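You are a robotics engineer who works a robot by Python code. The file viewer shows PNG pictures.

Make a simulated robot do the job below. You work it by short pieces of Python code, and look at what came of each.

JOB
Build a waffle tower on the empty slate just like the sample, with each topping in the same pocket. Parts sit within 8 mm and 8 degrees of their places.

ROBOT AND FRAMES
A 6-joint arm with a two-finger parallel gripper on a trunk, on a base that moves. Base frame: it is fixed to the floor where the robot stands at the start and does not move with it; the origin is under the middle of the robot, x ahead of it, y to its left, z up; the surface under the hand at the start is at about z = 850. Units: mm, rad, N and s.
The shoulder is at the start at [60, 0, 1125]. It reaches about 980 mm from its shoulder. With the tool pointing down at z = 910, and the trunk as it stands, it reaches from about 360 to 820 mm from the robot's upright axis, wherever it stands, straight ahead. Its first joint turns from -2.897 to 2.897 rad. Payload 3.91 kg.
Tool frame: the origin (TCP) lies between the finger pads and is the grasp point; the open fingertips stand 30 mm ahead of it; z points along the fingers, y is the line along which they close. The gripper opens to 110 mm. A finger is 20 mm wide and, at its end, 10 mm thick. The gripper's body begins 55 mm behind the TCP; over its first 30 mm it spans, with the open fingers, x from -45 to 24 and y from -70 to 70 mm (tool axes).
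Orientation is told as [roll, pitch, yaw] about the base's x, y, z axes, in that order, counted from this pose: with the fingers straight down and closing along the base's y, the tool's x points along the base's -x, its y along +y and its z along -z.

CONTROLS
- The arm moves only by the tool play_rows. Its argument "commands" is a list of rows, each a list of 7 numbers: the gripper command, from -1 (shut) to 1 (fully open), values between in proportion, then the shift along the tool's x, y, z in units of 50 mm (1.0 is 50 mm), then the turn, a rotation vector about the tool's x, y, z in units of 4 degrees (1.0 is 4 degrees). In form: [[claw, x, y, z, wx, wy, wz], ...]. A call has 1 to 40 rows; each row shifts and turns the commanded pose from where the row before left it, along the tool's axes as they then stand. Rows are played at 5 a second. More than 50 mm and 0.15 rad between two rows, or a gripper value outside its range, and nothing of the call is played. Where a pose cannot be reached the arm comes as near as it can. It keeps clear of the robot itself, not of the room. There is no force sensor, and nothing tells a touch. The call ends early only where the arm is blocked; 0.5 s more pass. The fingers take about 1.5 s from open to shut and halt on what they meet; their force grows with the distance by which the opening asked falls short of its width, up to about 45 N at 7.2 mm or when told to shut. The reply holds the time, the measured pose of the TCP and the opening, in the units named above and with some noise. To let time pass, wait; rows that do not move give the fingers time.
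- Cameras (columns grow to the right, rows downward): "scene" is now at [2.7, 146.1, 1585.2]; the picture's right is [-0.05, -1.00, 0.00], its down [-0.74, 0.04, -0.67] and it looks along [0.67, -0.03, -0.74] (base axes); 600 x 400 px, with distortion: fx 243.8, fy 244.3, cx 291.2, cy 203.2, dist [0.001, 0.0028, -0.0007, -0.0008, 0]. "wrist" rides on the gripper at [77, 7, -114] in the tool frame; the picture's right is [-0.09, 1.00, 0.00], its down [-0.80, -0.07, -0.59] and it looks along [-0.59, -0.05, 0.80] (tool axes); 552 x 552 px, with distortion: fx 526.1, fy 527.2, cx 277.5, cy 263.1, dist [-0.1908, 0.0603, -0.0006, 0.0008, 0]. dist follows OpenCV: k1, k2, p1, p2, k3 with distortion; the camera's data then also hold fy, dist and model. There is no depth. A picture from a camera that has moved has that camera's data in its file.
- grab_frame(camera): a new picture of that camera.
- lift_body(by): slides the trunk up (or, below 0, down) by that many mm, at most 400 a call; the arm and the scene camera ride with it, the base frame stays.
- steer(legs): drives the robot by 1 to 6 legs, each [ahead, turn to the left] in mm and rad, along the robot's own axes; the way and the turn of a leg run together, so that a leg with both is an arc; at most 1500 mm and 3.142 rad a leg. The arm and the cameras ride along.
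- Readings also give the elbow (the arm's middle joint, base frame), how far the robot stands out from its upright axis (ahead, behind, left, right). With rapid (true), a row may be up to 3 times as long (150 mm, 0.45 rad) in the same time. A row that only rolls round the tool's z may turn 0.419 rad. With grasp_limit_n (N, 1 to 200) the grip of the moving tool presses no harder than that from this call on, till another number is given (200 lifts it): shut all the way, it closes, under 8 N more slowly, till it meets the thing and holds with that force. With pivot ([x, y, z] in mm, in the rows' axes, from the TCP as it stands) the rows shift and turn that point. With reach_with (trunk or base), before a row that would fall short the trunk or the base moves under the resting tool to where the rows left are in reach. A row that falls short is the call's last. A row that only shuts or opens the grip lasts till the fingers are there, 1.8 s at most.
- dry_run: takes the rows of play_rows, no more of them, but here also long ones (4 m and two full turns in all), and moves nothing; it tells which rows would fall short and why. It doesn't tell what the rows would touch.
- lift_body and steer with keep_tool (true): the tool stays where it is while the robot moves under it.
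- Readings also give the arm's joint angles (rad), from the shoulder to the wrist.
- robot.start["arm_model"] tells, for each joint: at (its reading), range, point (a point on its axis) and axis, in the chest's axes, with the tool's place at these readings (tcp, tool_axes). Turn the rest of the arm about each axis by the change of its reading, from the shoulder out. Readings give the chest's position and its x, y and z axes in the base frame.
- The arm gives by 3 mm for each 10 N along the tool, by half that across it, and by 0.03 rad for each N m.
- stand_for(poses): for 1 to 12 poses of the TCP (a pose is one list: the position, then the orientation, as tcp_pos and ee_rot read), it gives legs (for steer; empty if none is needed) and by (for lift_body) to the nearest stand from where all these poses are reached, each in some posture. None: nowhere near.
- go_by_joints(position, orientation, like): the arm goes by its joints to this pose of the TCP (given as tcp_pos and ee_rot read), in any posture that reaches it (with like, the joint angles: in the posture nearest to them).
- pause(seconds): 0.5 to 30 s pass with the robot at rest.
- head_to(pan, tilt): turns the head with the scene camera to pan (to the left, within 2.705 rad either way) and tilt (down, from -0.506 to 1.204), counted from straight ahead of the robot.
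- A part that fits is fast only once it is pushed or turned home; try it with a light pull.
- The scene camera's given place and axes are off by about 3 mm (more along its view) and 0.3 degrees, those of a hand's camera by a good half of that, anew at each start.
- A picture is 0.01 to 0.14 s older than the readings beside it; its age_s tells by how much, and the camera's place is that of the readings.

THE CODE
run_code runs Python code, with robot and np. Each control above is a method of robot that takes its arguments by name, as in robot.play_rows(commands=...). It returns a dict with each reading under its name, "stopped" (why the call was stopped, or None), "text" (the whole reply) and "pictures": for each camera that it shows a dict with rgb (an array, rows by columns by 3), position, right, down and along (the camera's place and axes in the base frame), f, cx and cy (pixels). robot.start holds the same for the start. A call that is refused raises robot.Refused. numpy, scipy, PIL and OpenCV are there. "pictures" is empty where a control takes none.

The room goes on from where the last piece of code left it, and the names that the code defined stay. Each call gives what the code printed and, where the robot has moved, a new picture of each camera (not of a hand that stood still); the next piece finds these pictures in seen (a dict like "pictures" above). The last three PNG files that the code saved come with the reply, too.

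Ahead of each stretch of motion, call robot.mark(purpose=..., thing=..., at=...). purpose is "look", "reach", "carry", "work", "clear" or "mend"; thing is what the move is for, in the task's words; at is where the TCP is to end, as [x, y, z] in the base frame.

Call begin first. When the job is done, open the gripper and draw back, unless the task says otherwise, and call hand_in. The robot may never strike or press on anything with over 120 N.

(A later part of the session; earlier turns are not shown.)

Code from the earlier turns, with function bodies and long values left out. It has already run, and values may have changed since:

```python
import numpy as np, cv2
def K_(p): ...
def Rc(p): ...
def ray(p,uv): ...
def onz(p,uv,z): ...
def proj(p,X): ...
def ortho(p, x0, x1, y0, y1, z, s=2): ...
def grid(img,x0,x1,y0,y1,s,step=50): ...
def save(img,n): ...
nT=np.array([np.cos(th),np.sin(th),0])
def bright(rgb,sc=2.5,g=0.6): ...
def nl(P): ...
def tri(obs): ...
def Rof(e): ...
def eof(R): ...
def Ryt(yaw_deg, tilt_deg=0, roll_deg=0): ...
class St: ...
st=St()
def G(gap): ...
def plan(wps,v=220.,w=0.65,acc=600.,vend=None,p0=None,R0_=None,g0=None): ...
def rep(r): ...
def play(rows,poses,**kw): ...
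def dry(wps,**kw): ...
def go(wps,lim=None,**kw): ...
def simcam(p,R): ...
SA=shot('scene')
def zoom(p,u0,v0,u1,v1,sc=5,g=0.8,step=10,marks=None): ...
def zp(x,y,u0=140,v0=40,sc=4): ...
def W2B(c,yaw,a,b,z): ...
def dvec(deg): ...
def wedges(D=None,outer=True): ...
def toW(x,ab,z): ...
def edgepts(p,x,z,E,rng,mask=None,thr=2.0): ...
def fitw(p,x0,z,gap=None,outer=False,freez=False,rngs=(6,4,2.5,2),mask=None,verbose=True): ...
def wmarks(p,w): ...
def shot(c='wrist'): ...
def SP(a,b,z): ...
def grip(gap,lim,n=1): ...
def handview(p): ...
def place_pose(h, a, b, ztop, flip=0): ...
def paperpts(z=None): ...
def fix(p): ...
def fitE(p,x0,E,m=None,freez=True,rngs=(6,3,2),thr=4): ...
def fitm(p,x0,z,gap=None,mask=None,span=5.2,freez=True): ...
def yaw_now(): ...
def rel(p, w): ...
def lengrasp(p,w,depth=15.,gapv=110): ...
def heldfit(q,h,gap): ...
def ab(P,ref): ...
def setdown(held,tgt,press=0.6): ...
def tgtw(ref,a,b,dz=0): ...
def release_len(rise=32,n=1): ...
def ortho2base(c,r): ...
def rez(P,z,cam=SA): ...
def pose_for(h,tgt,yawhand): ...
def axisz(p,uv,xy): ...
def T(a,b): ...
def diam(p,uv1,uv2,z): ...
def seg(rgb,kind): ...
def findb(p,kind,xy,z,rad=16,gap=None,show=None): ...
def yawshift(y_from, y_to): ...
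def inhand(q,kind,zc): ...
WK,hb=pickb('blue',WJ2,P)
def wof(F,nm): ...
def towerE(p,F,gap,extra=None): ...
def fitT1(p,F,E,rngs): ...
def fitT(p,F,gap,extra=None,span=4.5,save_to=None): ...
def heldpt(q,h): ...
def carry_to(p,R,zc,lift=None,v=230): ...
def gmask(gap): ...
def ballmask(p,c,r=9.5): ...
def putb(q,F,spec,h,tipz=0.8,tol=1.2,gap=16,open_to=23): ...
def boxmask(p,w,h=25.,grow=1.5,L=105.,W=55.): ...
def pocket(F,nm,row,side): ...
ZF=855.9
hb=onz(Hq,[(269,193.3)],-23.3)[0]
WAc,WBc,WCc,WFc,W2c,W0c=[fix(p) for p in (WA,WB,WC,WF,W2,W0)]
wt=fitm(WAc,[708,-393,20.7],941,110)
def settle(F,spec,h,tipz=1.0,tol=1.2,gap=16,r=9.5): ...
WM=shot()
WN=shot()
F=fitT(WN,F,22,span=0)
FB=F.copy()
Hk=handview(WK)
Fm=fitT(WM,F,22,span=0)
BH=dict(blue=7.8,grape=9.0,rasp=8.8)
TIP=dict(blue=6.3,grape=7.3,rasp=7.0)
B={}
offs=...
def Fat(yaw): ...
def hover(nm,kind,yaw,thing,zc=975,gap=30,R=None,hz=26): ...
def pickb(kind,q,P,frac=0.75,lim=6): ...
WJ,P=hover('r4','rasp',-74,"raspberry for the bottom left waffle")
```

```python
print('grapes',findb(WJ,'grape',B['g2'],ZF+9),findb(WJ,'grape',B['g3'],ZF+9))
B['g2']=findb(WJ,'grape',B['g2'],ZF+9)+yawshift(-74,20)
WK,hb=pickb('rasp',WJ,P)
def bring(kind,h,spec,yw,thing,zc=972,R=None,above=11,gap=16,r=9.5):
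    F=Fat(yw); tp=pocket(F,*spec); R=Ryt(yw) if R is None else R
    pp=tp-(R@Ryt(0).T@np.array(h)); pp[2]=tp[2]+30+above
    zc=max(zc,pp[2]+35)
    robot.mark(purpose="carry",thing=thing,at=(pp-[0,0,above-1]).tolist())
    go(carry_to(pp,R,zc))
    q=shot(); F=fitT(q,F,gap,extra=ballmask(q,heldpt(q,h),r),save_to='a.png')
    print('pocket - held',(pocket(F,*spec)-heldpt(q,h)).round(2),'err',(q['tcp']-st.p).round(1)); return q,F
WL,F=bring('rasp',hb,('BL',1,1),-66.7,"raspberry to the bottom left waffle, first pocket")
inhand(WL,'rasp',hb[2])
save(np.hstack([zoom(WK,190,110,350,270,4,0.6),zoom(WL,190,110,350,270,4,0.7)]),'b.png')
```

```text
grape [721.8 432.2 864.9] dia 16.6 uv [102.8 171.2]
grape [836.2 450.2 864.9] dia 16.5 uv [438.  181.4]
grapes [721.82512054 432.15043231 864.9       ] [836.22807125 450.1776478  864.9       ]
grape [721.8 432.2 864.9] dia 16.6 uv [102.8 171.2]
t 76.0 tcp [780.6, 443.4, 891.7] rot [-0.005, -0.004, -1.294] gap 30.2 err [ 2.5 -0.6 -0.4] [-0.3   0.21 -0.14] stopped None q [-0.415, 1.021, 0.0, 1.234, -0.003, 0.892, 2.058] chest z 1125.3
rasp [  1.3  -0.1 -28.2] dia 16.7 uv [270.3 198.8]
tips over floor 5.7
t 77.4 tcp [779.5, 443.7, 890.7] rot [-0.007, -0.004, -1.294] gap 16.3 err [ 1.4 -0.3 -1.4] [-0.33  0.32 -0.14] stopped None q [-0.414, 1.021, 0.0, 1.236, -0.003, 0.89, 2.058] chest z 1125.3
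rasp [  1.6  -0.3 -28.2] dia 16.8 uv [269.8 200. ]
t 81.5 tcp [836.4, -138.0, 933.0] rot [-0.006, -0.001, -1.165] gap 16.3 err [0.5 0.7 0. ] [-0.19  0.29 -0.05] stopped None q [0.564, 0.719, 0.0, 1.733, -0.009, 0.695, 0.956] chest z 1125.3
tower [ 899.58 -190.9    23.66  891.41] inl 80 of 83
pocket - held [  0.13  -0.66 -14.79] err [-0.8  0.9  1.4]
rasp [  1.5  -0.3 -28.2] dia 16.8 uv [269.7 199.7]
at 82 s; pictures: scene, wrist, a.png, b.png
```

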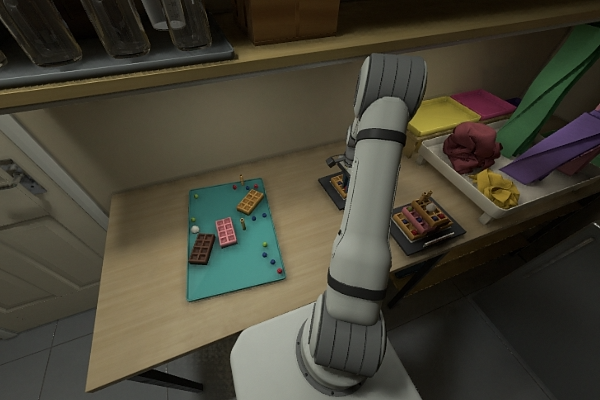

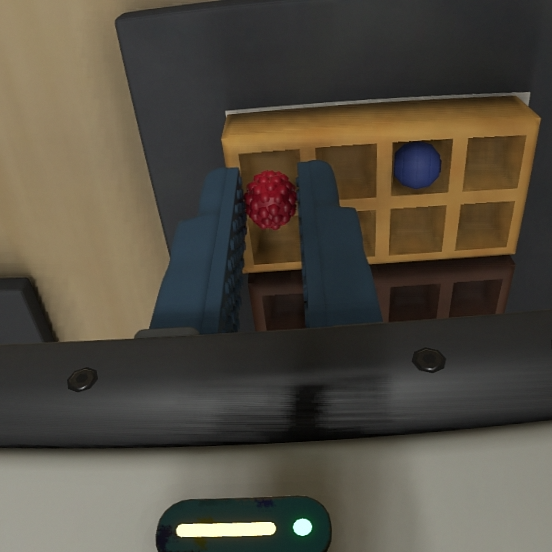

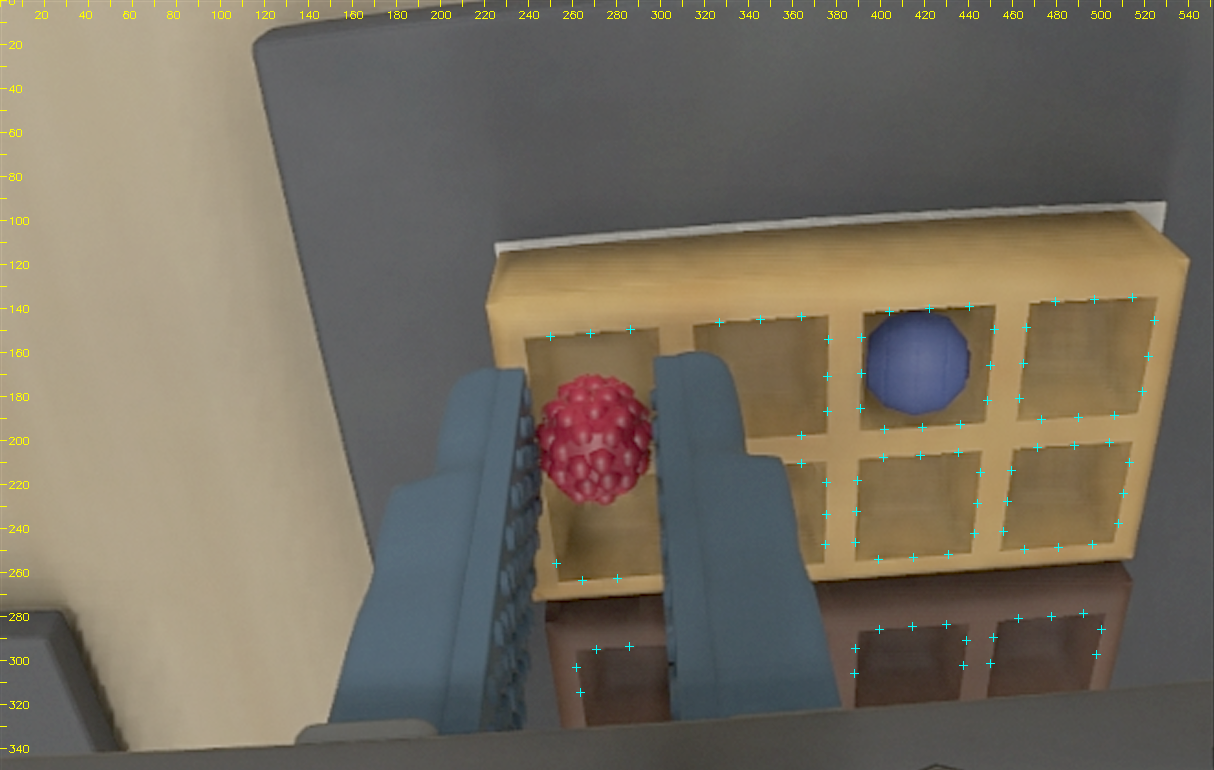

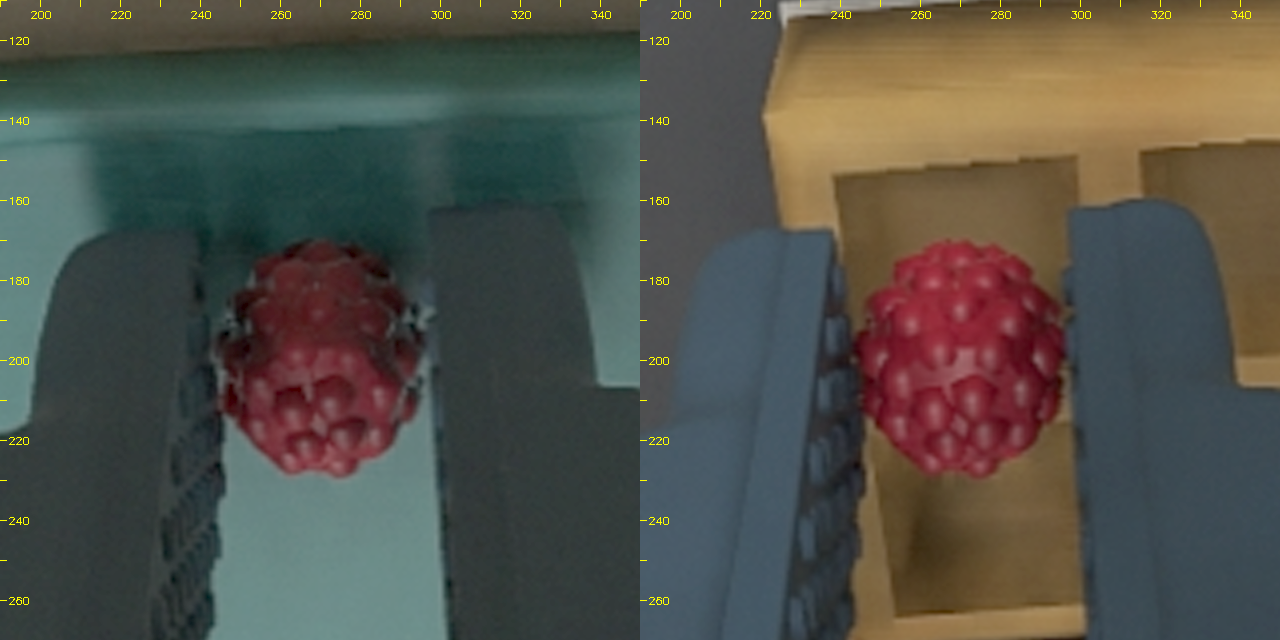

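```python
def putb(q,F,spec,h,kind,tipz=0.9,gap=16,open_to=22,rise=30,lim=6):
    tp=pocket(F,*spec); d=tp-heldpt(q,h); d[2]=tp[2]+tipz+30-q['tcp'][2]; print('d',d.round(2))
    if np.linalg.norm(d[:2])>9: raise RuntimeError('large correction')
    go([(st.p+[d[0],d[1],0.3*d[2]],None,None,2),(st.p+d,None,None)],v=35)
    F=settle(F,spec,h,tipz,gap=gap)
    robot.mark(purpose="clear",thing={'blue':'blueberry','rasp':'raspberry'}.get(kind,kind),at=(st.p+[0,0,rise]).tolist())
    grip(open_to,lim); q1=shot()
    go([(st.p+[0,0,rise],None,None)],v=120)
    q2=shot(); F=fitT(q2,F,open_to,span=0); tp=pocket(F,*spec); P=findb(q2,kind,tp,tp[2]-2); print('in pocket',None if P is None else (P-tp).round(1))
    u=proj(q2,[tp])[0]; save(np.hstack([zoom(q1,190,100,350,260,4,0.7),zoom(q2,u[0]-80,u[1]-80,u[0]+80.01,u[1]+80.01,4,0.7)]),'c.png')
    return F,q2
hb=np.array([0.8,0,-27.1])
F,WN=putb(WL,F,('BL',1,1),hb,'rasp')
```

```text
d [  0.29  -1.08 -12.09]
t 82.6 tcp [836.4, -140.9, 922.1] rot [-0.006, -0.001, -1.165] gap 16.3 err [ 0.2 -1.1  1.2] [-0.19  0.29 -0.05] stopped None q [0.565, 0.74, 0.0, 1.735, -0.009, 0.672, 0.955] chest z 1125.3
tower [ 901.7  -190.16   23.63  892.32] inl 78 of 79
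left [ 0.86  0.03 -0.07]
t 83.1 tcp [836.6, -140.9, 921.8] rot [-0.006, -0.001, -1.165] gap 22.1 err [ 0.4 -1.1  0.9] [-0.19  0.29 -0.05] stopped None q [0.565, 0.74, 0.0, 1.735, -0.009, 0.672, 0.955] chest z 1125.3
t 84.1 tcp [836.7, -140.1, 950.1] rot [-0.006, -0.001, -1.165] gap 22.1 err [ 0.5 -0.3 -0.8] [-0.19  0.29 -0.05] stopped None q [0.565, 0.691, 0.0, 1.731, -0.009, 0.724, 0.955] chest z 1125.2
tower [ 899.44 -190.66   23.5   892.76] inl 121 of 122
rasp [ 835.9 -139.5  890.8] dia 16.1 uv [274.4 153.8]
in pocket [ 0.4 -0.2 -2. ]
at 84 s; pictures: scene, wrist, c.png
```

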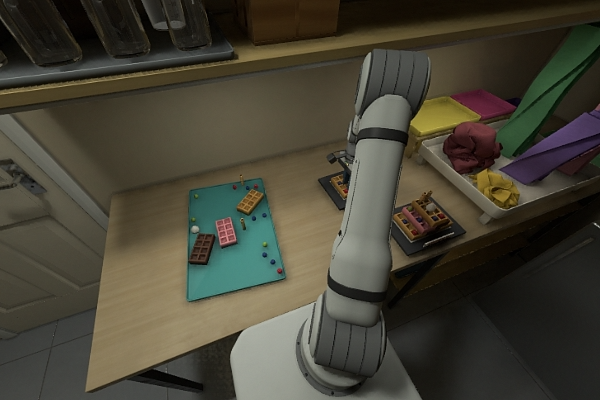

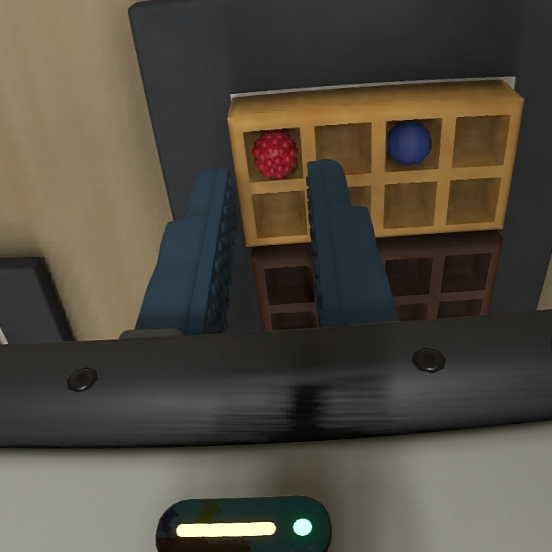

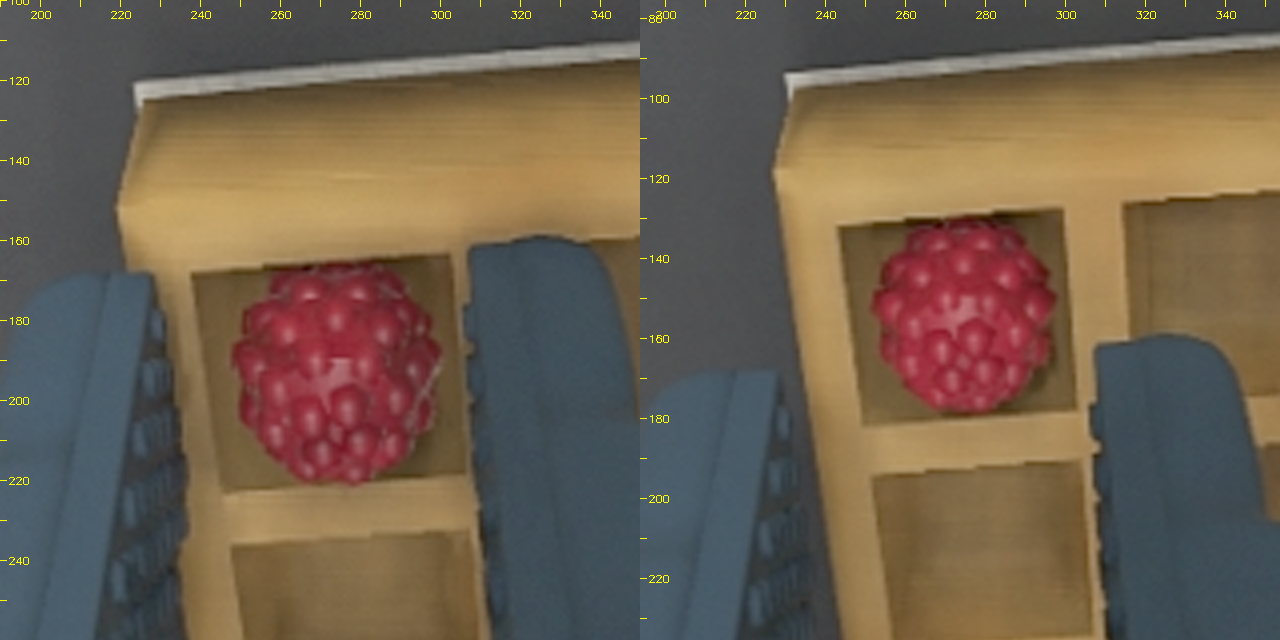

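```python
def pickb(kind,q,P,frac=0.75,lim=6):
    d=(P-q['tcp']); e=q['tcp']-st.p
    t=st.p+d+(1-frac)*e; t[2]=ZF+30+TIP[kind]-0.6*np.clip(e[2],-0.5,1.5)
    go([(np.r_[t[:2],t[2]+12],None,None,4),(t,None,None)],v=70)
    q2=shot(); tip=0.5*(q2['tcp'][2]+st.r['tcp_pos'][2])-30-ZF; tip=0.7*tip+0.3*TIP[kind]; print('tips over floor',round(tip,1))
    zc=-30+BH[kind]-tip; h=inhand(q2,kind,zc)
    if h is None or abs(h[0])>4.5 or abs(h[1])>4: raise RuntimeError('berry not between the fingers')
    r=grip(0,lim)
    if not 12<r['finger_gap']<19: raise RuntimeError('gap')
    q3=shot(); h3=inhand(q3,kind,zc)
    h=np.array([h[0] if h3 is None or abs(h3[0]-h[0])<0.8 else h3[0],0,h[2]]); return q3,h
WJ,P=hover('r3','rasp',-70,"raspberry for the bottom right waffle")
WS2=WJ
```

```text
16 every row is in reach
t 86.6 tcp [873.7, 184.2, 975.8] rot [-0.013, -0.005, -1.209] gap 30.3 err [ -13.3 -120.4   63.9] [-0.53  0.6   0.73] stopped stopped in row 11: the arm was blocked; the commanded pose is now the measured one q [0.009, 0.775, 0.0, 1.477, -0.009, 0.904, 1.555] chest z 1125.2
t: 86.6
tcp_pos: [873.7, 184.2, 975.8]
ee_rot: [-0.013, -0.005, -1.209]
finger_gap: 30.3
joint angles: [0.009, 0.775, 0.0, 1.477, -0.009, 0.904, 1.555]
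elbow: [585.9, 85.6, 1383.1]
joints allow a turn about the tool's z of: [1.396, -4.538]
trunk travel left (down, up): [-550.0, 60.0]
robot x, y, heading: [241.3, -40.1, 0.349]
stands out: [733.0, 260.0, 263.0, 263.0]
chest position: [238.1, -39.1, 1125.2]
chest axes: [[0.9402, 0.3405, 0.0003], [-0.3405, 0.9402, 0.0002], [-0.0002, -0.0003, 1.0]]
head pan, tilt: [-0.351, 0.869]
stopped in row 11: the arm was blocked; the commanded pose is now the measured one
Traceback (most recent call last):
  File "code51", line 13, in <module>
    WJ,P=hover('r3','rasp',-70,"raspberry for the bottom right waffle")
         ~~~~~^^^^^^^^^^^^^^^^^^^^^^^^^^^^^^^^^^^^^^^^^^^^^^^^^^^^^^^^^
  File "code48", line 19, in hover
    go(wps,lim=200); q=shot(); P=findb(q,kind,pb,ZF+BH[kind],gap=gap,rad=25) if kind in BH else None
    ~~^^^^^^^^^^^^^
  File "code7", line 72, in go
    return play(rows,poses,**({} if lim is None else {'grasp_limit_n':lim}))
  File "code7", line 66, in play
    print(r['text']); st.p=np.array(r['tcp_pos'],float); st.R=Rof(r['ee_rot']); raise RuntimeError('stopped')
                                                                                ^^^^^^^^^^^^^^^^^^^^^^^^^^^^^
RuntimeError: stopped
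at 87 s; pictures: scene, wrist
```

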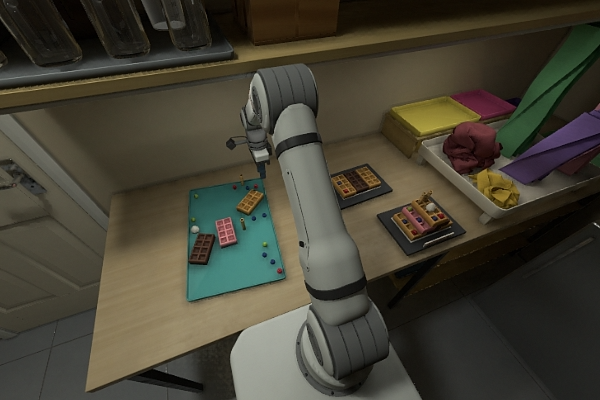

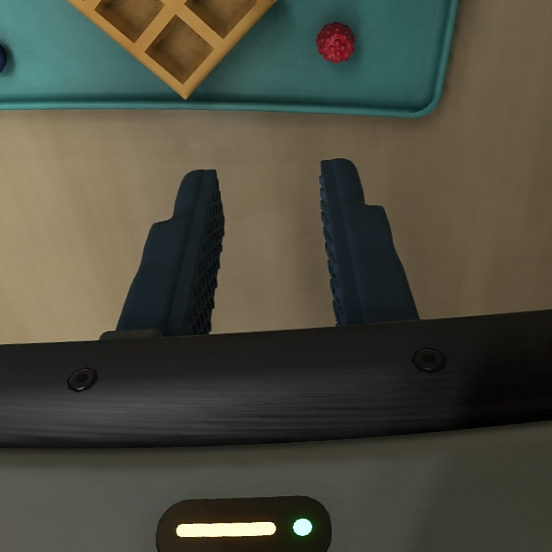

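```python
SE=shot('scene')
dif=np.abs(SE['rgb'].astype(int)-SA['rgb'].astype(int)).max(2)
save(np.vstack([bright(SA['rgb'][:130,:400],3),bright(SE['rgb'][:130,:400],3)]),'a.png')
AM=robot.start['arm_model']; pt=np.array(AM['point'])
def pl(v): return np.array([np.hypot(v[0]-59.9,v[1]),v[2]])
Ls=np.linalg.norm(pl(pt[3])-pl(pt[1])); Lf=np.linalg.norm(pl(pt[5])-pl(pt[3]))
fa=np.array([0.7377,-0.675]); ew=pl(pt[5])-pl(pt[3]); offang=np.arctan2(fa[1],fa[0])-np.arctan2(ew[1],ew[0]); print(Ls,Lf,np.degrees(offang))
J1=np.array([237.1,-38.6,0])+59.9*dvec(19.9)
def armpts(p,R,cz=1125.):
    w=np.array(p)-205*R[:,2]; u=(w-J1)*[1,1,0]; r_=np.linalg.norm(u); u/=r_; dz=w[2]-cz; D=np.hypot(r_,dz)
    a=np.arctan2(dz,r_)+np.arccos(np.clip((Ls**2+D**2-Lf**2)/(2*Ls*D),-1,1)); e=np.array([Ls*np.cos(a),Ls*np.sin(a)])
    f=np.arctan2(dz-e[1],r_-e[0])+offang
    to3=lambda v:J1+u*v[0]+[0,0,cz+v[1]]
    return to3(e),np.array([to3(np.array([r_,dz])-t*np.array([np.cos(f),np.sin(f)])) for t in np.linspace(0,370,38)])
def shelfd(P): return np.hypot(np.maximum(717-P@nT,0),np.maximum(1373-P[...,2],0))
def clear(p,R,cz=1125.):
    e,f=armpts(p,R,cz); d=shelfd(f); return round(float(d.min())),int(np.argmin(d))*10,round(float(shelfd(e)))
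print('elbow check',armpts(st.p,st.R)[0].round(),st.r['elbow'])
Rd=Ryt(0)
for nm,p in dict(now=st.p,plus30=st.p+[3,30,0],plus60=st.p+[6,60,0],WB=(825,-220,1045),G2up=(781,343,1003),G2up2=(790,250,1000),r4=(772,390,975),r4b=(790,330,975),slate=(925,-240,980),r3hover=(887,304,912),r3=(887,304,893),r3_945=(887,304,945),s2=(908,273,925),s2up=(908,273,960),r2=(894,217,912),top=(900,-191,1010),stickup=(935,-177,1040)).items():
    print(nm,[clear(p,Rd,cz) for cz in (1125,1065,1025)])
```

```text
401.78091044747265 371.9023120564067 -5.82749612542409
elbow check [ 583.   83. 1385.] [585.9, 85.6, 1383.1]
now [(43, 250, 143), (71, 240, 166), (91, 240, 185)]
plus30 [(42, 260, 136), (71, 250, 159), (91, 250, 178)]
plus60 [(42, 270, 128), (72, 260, 153), (93, 260, 173)]
WB [(101, 90, 260), (111, 70, 277), (116, 60, 286)]
G2up [(45, 210, 170), (70, 210, 190), (88, 200, 205)]
G2up2 [(49, 200, 185), (73, 190, 210), (89, 180, 226)]
r4 [(58, 240, 154), (85, 230, 176), (103, 230, 194)]
r4b [(53, 240, 157), (80, 230, 180), (98, 220, 197)]
slate [(105, 200, 192), (125, 190, 212), (139, 180, 229)]
r3hover [(70, 330, 114), (101, 320, 146), (124, 320, 170)]
r3 [(76, 350, 116), (107, 340, 148), (129, 330, 172)]
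r3_945 [(60, 310, 114), (91, 300, 145), (113, 290, 168)]
s2 [(66, 330, 112), (98, 320, 144), (121, 310, 168)]
s2up [(55, 310, 112), (86, 300, 143), (109, 290, 167)]
r2 [(61, 320, 112), (92, 310, 143), (114, 300, 166)]
top [(83, 170, 204), (101, 160, 220), (114, 150, 234)]
stickup [(59, 170, 189), (79, 170, 204), (93, 160, 218)]
at 87 s; pictures: a.png
```

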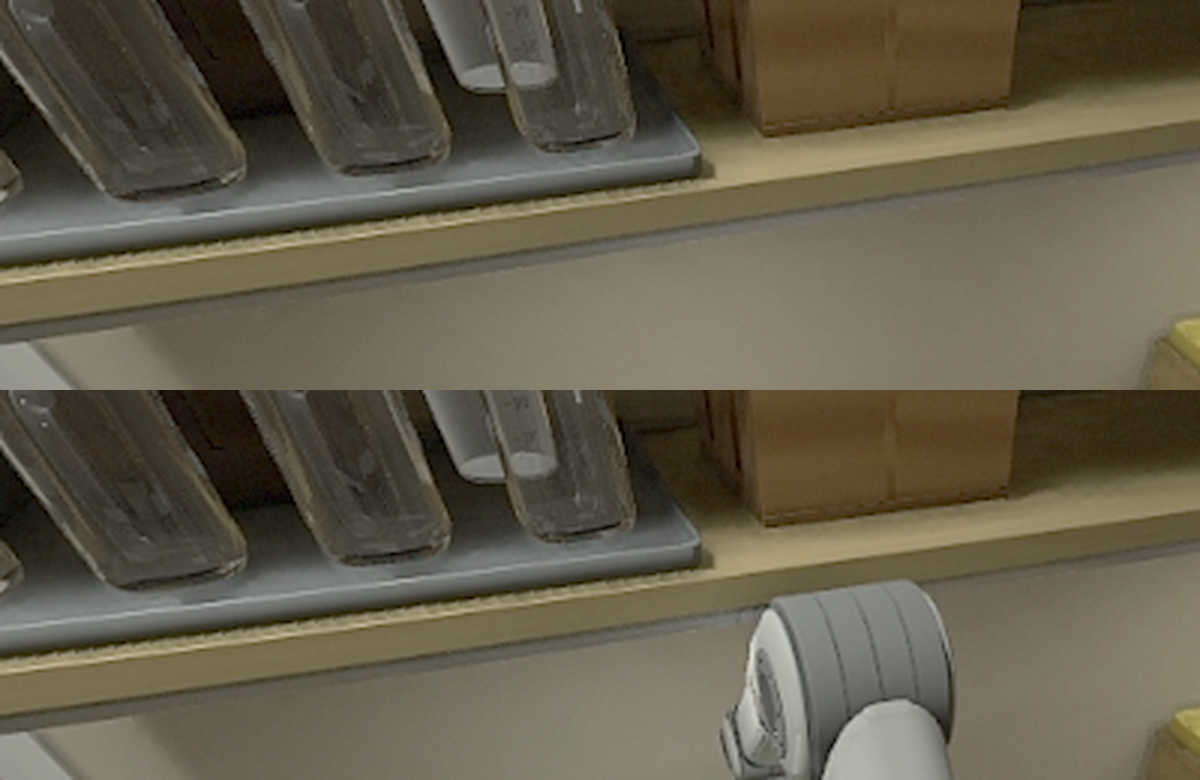

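```python
robot.mark(purpose="mend",thing="room between the forearm and the shelf",at=st.p.tolist())
r=robot.lift_body(by=-90,keep_tool=True); print(r['text']); st.r=r
st.p=np.array(r['tcp_pos'],float); st.R=Rof(r['ee_rot']); st.g=G(30)
def go(wps,lim=None,**kw):
    rows,poses=plan(wps,**kw); cz=st.r['chest position'][2]
    c=[clear(p,R,cz) for p,R,g in poses]; cm=min(x[0] for x in c); ce=min(x[2] for x in c)
    if cm<66 or ce<125: raise RuntimeError(f'too near the shelf {cm} {ce}')
    return play(rows,poses,**({} if lim is None else {'grasp_limit_n':lim}))
q=shot(); print(q['tcp'],st.p,eof(q['Rt']),eof(st.R)); print(findb(q,'rasp',B['r2'],ZF+8.8),B['r2'])
```

```text
t: 88.5
tcp_pos: [874.1, 184.4, 975.9]
ee_rot: [-0.013, -0.005, -1.209]
finger_gap: 30.3
joint angles: [0.009, 0.667, 0.0, 1.414, -0.007, 1.073, 1.552]
elbow: [555.4, 74.8, 1330.6]
trunk travel left (down, up): [-460.0, 150.0]
robot x, y, heading: [241.3, -40.1, 0.349]
stands out: [734.0, 260.0, 263.0, 263.0]
chest position: [238.1, -39.4, 1038.4]
chest axes: [[0.9402, 0.3405, -0.0001], [-0.3405, 0.9402, 0.0], [0.0001, 0.0001, 1.0]]
head pan, tilt: [-0.351, 0.869]
[874.70028804 185.4246402  976.50052377] [874.1 184.4 975.9] [-0.01153008 -0.0057264  -1.20999675] [-0.013 -0.005 -1.209]
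rasp [891.4 217.4 864.7] dia 15.9 uv [334.1  42.6]
[891.36657966 217.43302757 864.7       ] [893.61218593 216.96998325 864.9       ]
at 88 s; pictures: scene, wrist
```

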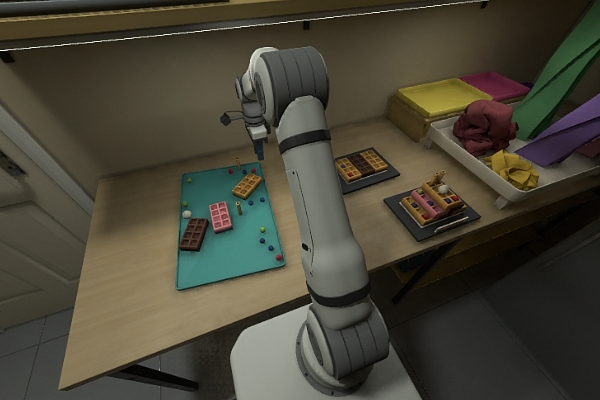

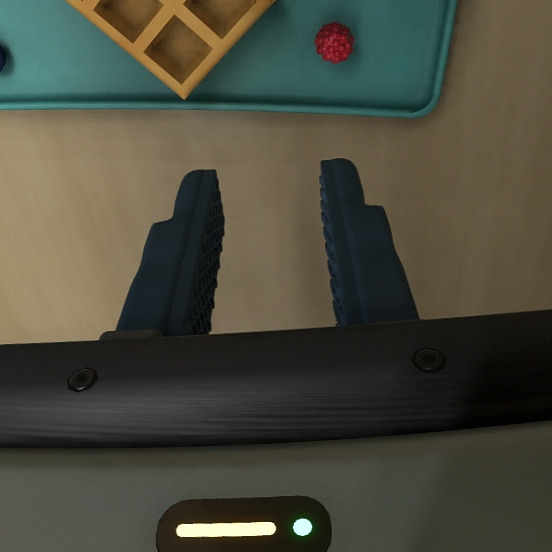

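```python
B['r2']=findb(q,'rasp',B['r2'],ZF+8.8)+yawshift(-70,20)
st.p=(st.p+q['tcp'])/2; st.R=Rof((eof(q['Rt'])+eof(st.R))/2)
pb=B['r3']+yawshift(20,-70)+[-1,1.5,0]; pb[2]=ZF+56
robot.mark(purpose="reach",thing="raspberry for the bottom right waffle",at=(pb-[0,0,19]).tolist())
go([(np.r_[pb[0]-3,pb[1]-30,970],Ryt(-70),None,35),(np.r_[pb[:2],pb[2]+32],None,None,20,130),(pb,None,None,0,90)],v=180)
WJ=shot(); P=findb(WJ,'rasp',pb,ZF+8.8,gap=30); WS2=WJ
```

```text
rasp [891.4 217.4 864.7] dia 15.9 uv [334.1  42.6]
t 90.2 tcp [887.4, 307.1, 911.9] rot [-0.003, -0.001, -1.218] gap 30.3 err [1.4 1.  0. ] [-0.11  0.14  0.21] stopped None q [-0.154, 0.887, 0.0, 1.185, 0.0, 1.072, 1.721] chest z 1038.5
rasp [886.  305.1 864.7] dia 16.1 uv [270.2 172.5]
at 90 s; pictures: scene, wrist
```

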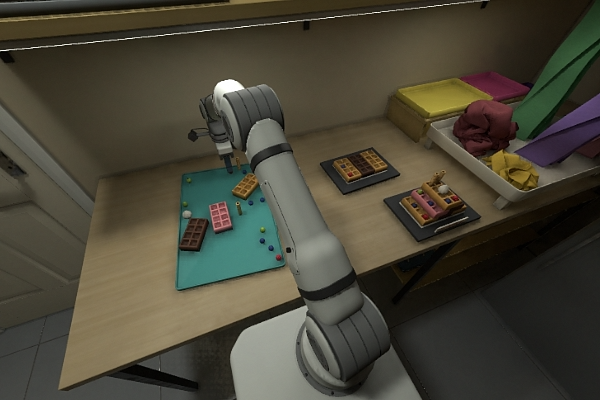

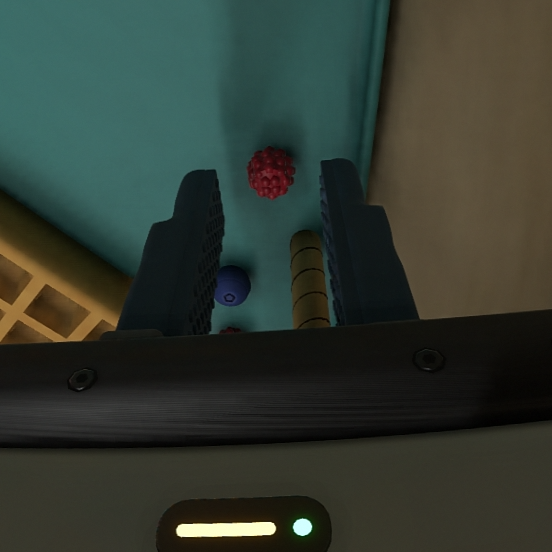

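```python
print('stick base',onz(WJ,[(305.5,243)],ZF),'b6',findb(WJ,'blue',B['b6'],ZF+7.8))
B['s2']=onz(WJ,[(305.5,243)],ZF)[0]+yawshift(-70,20)
WK,hb=pickb('rasp',WJ,P)
WL,F=bring('rasp',hb,('BR',4,-1),-66.7,"raspberry to the bottom right waffle, fourth pocket",zc=975)
h2=inhand(WL,'rasp',hb[2])
if h2 is not None and abs(h2[0]-hb[0])<1.2:
    F,WN=putb(WL,F,('BR',4,-1),hb,'rasp')
```

```text
blue [883.5 252.8 863.7] dia 15.7 uv [230.8 285.7]
stick base [[907.87633604 274.97933654 855.9       ]] b6 [883.49024624 252.78127695 863.7       ]
t 91.2 tcp [887.4, 305.2, 892.1] rot [-0.001, 0.0, -1.218] gap 30.3 err [ 1.5  0.3 -1.1] [-0.02  0.05  0.21] stopped None q [-0.152, 0.909, 0.0, 1.196, 0.0, 1.038, 1.719] chest z 1038.4
tips over floor 6.1
rasp [  0.5  -0.6 -27.3] dia 16.8 uv [268.4 198.4]
t 92.5 tcp [887.6, 305.2, 894.2] rot [-0.003, -0.003, -1.22] gap 16.6 err [1.7 0.3 1. ] [-0.22  0.1   0.1 ] stopped None q [-0.152, 0.909, 0.0, 1.197, 0.0, 1.038, 1.719] chest z 1038.4
rasp [  0.3   0.  -27.3] dia 16.7 uv [270.5 197.7]
t 96.5 tcp [963.3, -239.1, 933.3] rot [0.0, 0.001, -1.17] gap 16.6 err [1.4 0.4 0.3] [ 0.05  0.02 -0.34] stopped None q [0.667, 0.948, 0.0, 1.004, 0.0, 1.19, 0.852] chest z 1038.4
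tower [ 899.92 -191.03   23.37  891.96] inl 103 of 105
pocket - held [ -0.23  -0.26 -13.48] err [-0.2  0.5 -0.3]
rasp [  0.9   0.1 -27.3] dia 16.6 uv [270.7 199.2]
d [-0.23 -0.26 -9.85]
t 97.3 tcp [962.9, -239.9, 921.1] rot [0.0, 0.001, -1.17] gap 16.6 err [ 1.3 -0.1 -2. ] [ 0.05  0.02 -0.34] stopped None q [0.667, 0.955, 0.0, 1.021, -0.002, 1.168, 0.85] chest z 1038.4
tower [ 901.45 -190.7    23.3   893.22] inl 99 of 100
left [ 1.08 -0.12  0.57]
t 97.8 tcp [963.0, -239.9, 921.0] rot [0.0, 0.001, -1.17] gap 22.5 err [ 1.4 -0.1 -2.1] [ 0.05  0.02 -0.34] stopped None q [0.667, 0.955, 0.0, 1.019, -0.002, 1.168, 0.85] chest z 1038.4
t 98.8 tcp [962.1, -239.5, 954.4] rot [0.0, -0.001, -1.17] gap 22.5 err [0.5 0.3 1.3] [-0.05 -0.02 -0.34] stopped None q [0.667, 0.927, 0.0, 0.99, -0.002, 1.225, 0.85] chest z 1038.4
tower [ 900.68 -191.06   23.35  890.85] inl 115 of 116
rasp [ 962.1 -240.7  888.8] dia 16.1 uv [271.8 152.1]
in pocket [-0.3 -0.8 -2. ]
at 99 s; pictures: scene, wrist, a.png, c.png
```

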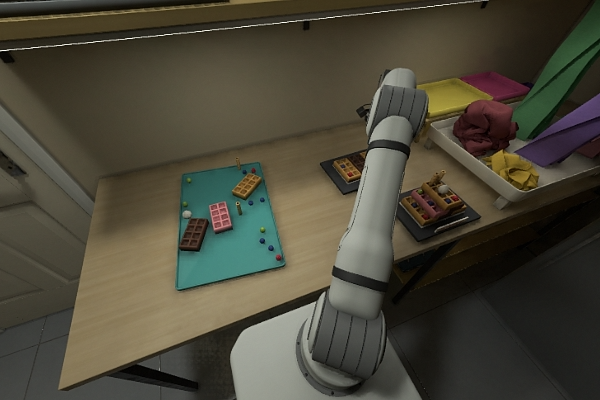

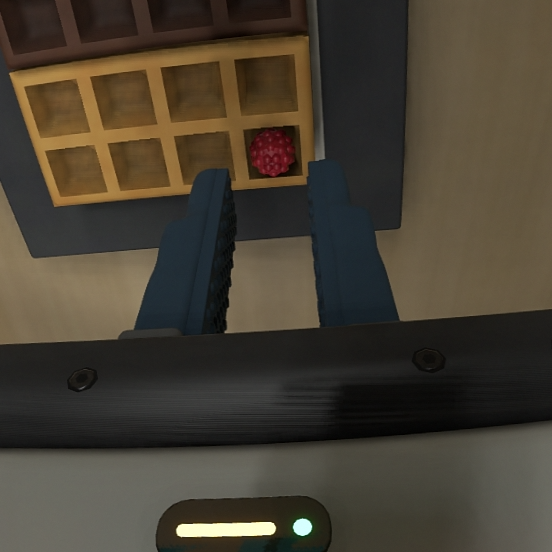

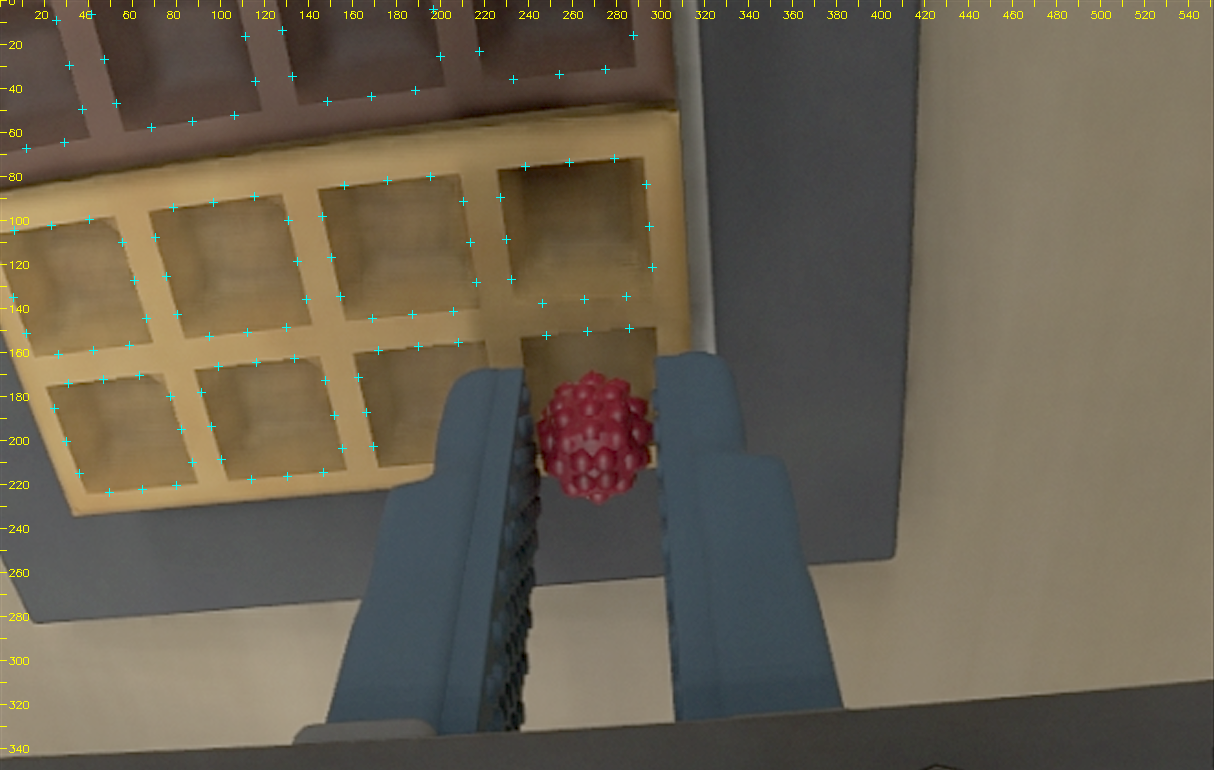

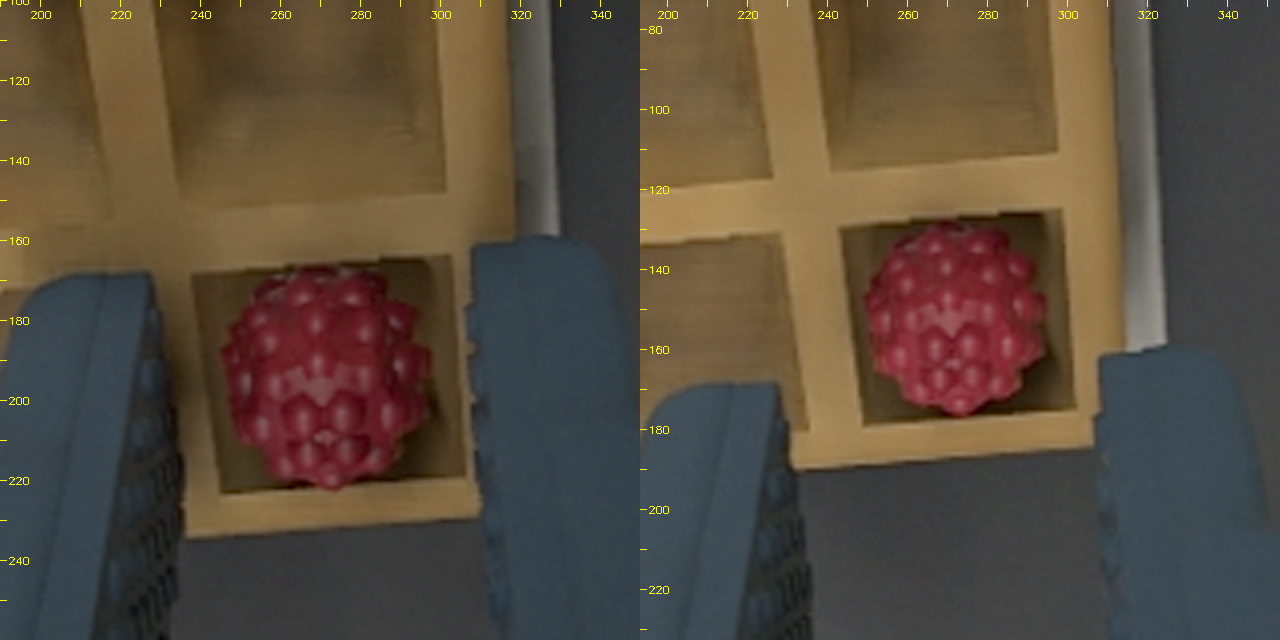

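```python
WJ,P=hover('g1','grape',23.4,"grape for the bottom right waffle",zc=965)
print(findb(WJ,'blue',B['b2'],ZF+7.8),B['b2'])
if P is not None and np.linalg.norm((P-WJ['tcp'])[:2])<7:
    WK,hb=pickb('grape',WJ,P)
    WL,F=bring('grape',hb,('BR',2,-1),23.4,"grape to the bottom right waffle, second pocket",zc=965)
    h2=inhand(WL,'grape',hb[2])
    save(np.hstack([zoom(WK,190,110,350,270,4,0.6),zoom(WL,190,110,350,270,4,0.7)]),'b.png')
```

```text
20 every row is in reach
t 103.1 tcp [618.7, 161.3, 911.5] rot [0.003, 0.001, 0.404] gap 30.7 err [ 0.9 -0.7 -0.4] [ 0.14  0.12 -0.25] stopped None q [-0.155, 0.276, 0.0, 2.316, 0.005, 0.55, 0.096] chest z 1038.4
grape [616.3 161.4 864.9] dia 15.7 uv [273.8 165.3]
blue [579.  160.5 863.7] dia 15.7 uv [308.5  58.2]
[578.98003062 160.50214887 863.7       ] [579.85804624 161.23573176 863.7       ]
t 103.8 tcp [618.6, 161.7, 894.4] rot [0.003, 0.001, 0.404] gap 30.7 err [ 2.3 -0.7  1.1] [ 0.14  0.12 -0.25] stopped None q [-0.157, 0.316, 0.0, 2.327, 0.007, 0.499, 0.098] chest z 1038.4
tips over floor 8.2
grape [ -1.9   0.8 -29.2] dia 16.2 uv [272.3 188.1]
t 105.6 tcp [618.4, 161.7, 894.4] rot [0.003, 0.001, 0.404] gap 15.7 err [ 2.1 -0.7  1.1] [ 0.14  0.12 -0.25] stopped None q [-0.159, 0.316, 0.0, 2.327, 0.005, 0.497, 0.098] chest z 1038.4
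grape [ -0.9   0.3 -29.2] dia 16.6 uv [271.  190.9]
t 109.6 tcp [919.7, -259.9, 933.1] rot [0.003, 0.001, 0.404] gap 15.7 err [1.7 0.7 0.1] [ 0.14  0.12 -0.25] stopped None q [0.717, 0.845, 0.0, 1.204, 0.003, 1.094, -0.773] chest z 1038.4
tower [ 902.2  -191.64   23.4   891.05] inl 142 of 145
pocket - held [ -0.62   0.51 -12.44] err [ 1.4  0.4 -0.3]
grape [  1.7  -0.5 -29.2] dia 13.3 uv [269.1 198.6]
at 110 s; pictures: scene, wrist, a.png, b.png
```

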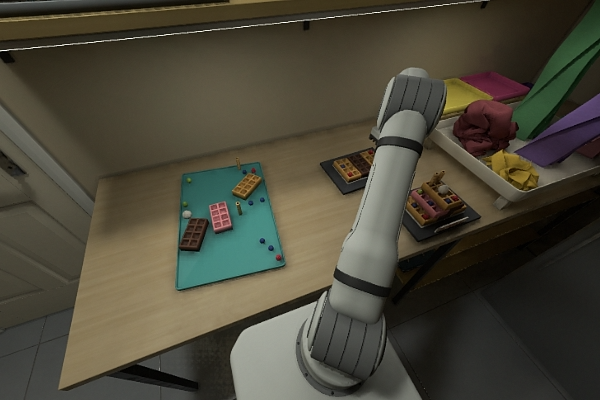

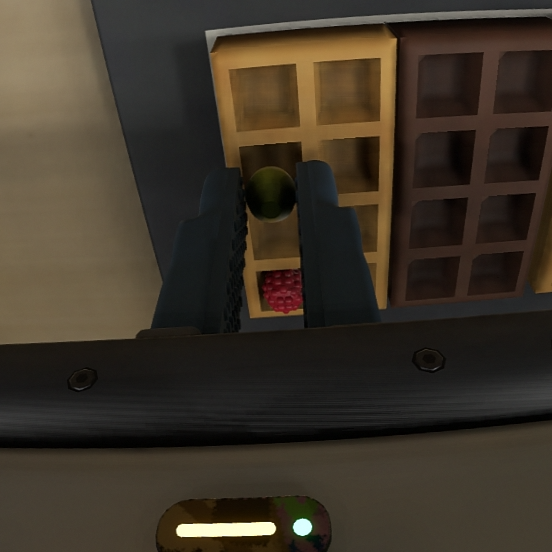

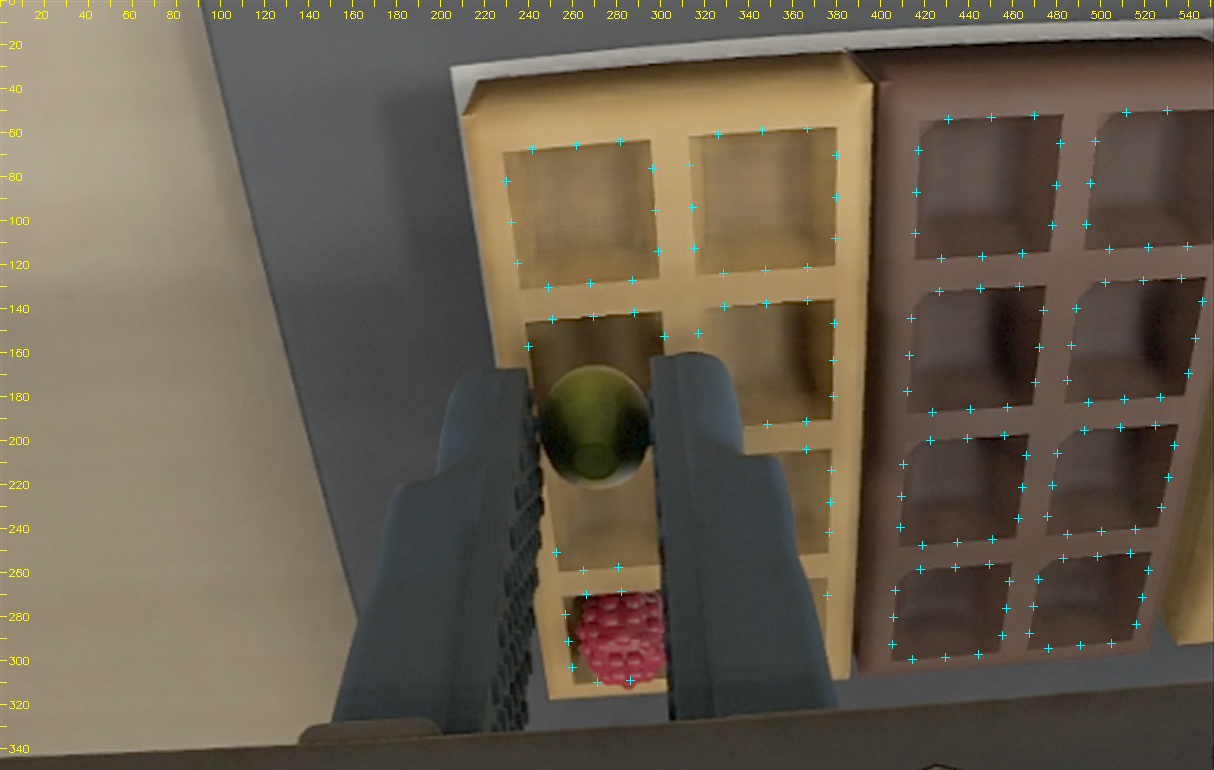

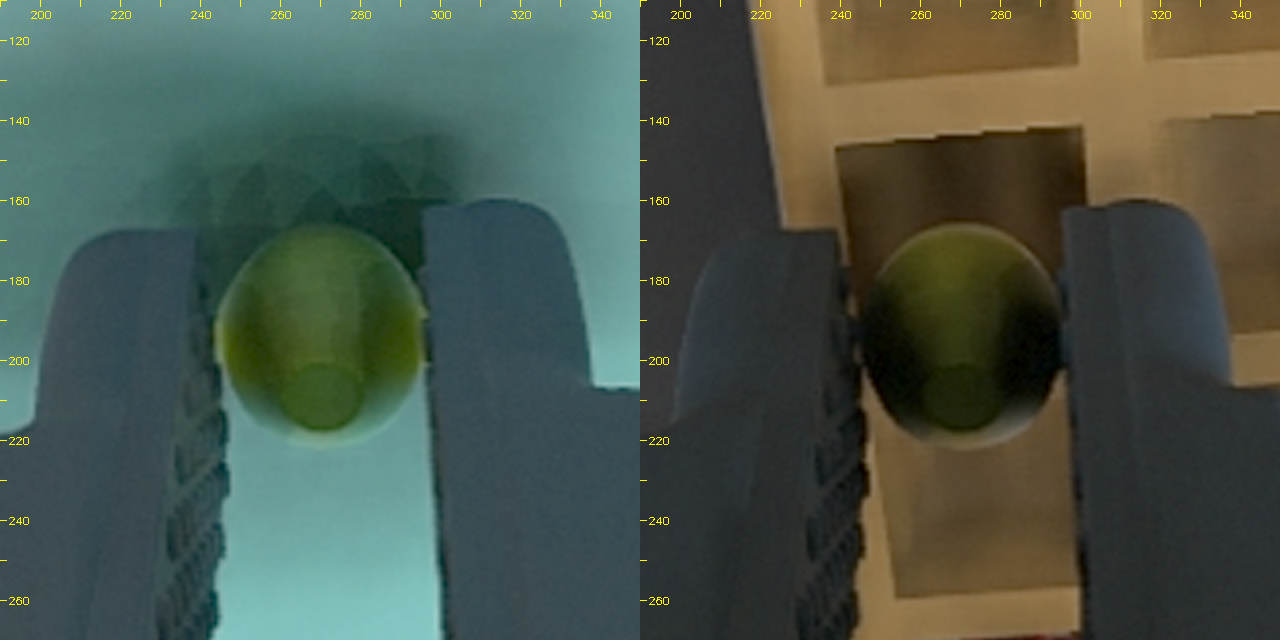

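```python
hb=onz(handview(WL),[(270.3,194)],-29.0)[0]; hb[1]=0; print(hb)
F,WN=putb(WL,F,('BR',2,-1),hb,'grape')
```

```text
[-9.68338393e-04  0.00000000e+00 -2.90000000e+01]
d [ -1.47   0.14 -10.78]
t 110.2 tcp [917.8, -260.3, 922.0] rot [0.003, 0.001, 0.404] gap 15.7 err [ 1.2  0.1 -0.2] [ 0.14  0.12 -0.25] stopped None q [0.719, 0.853, 0.0, 1.218, 0.003, 1.072, -0.775] chest z 1038.5
tower [ 901.75 -190.3    23.38  892.3 ] inl 126 of 126
left [-0.21  1.03  0.32]
t 110.8 tcp [917.7, -260.1, 922.1] rot [0.003, 0.001, 0.404] gap 21.4 err [ 1.1  0.3 -0.1] [ 0.14  0.12 -0.25] stopped None q [0.719, 0.853, 0.0, 1.218, 0.002, 1.072, -0.775] chest z 1038.5
t 111.8 tcp [917.3, -260.4, 951.8] rot [0.001, -0.001, 0.404] gap 21.7 err [ 0.7  0.  -0.4] [ 0.08 -0.03 -0.25] stopped None q [0.719, 0.824, 0.0, 1.192, 0.003, 1.127, -0.775] chest z 1038.4
tower [ 902.27 -191.39   23.42  891.58] inl 166 of 168
grape [ 919.3 -260.3  889.6] dia 16.4 uv [270.6 151.5]
in pocket [ 1.3 -0.7 -2. ]
at 112 s; pictures: scene, wrist, c.png
```

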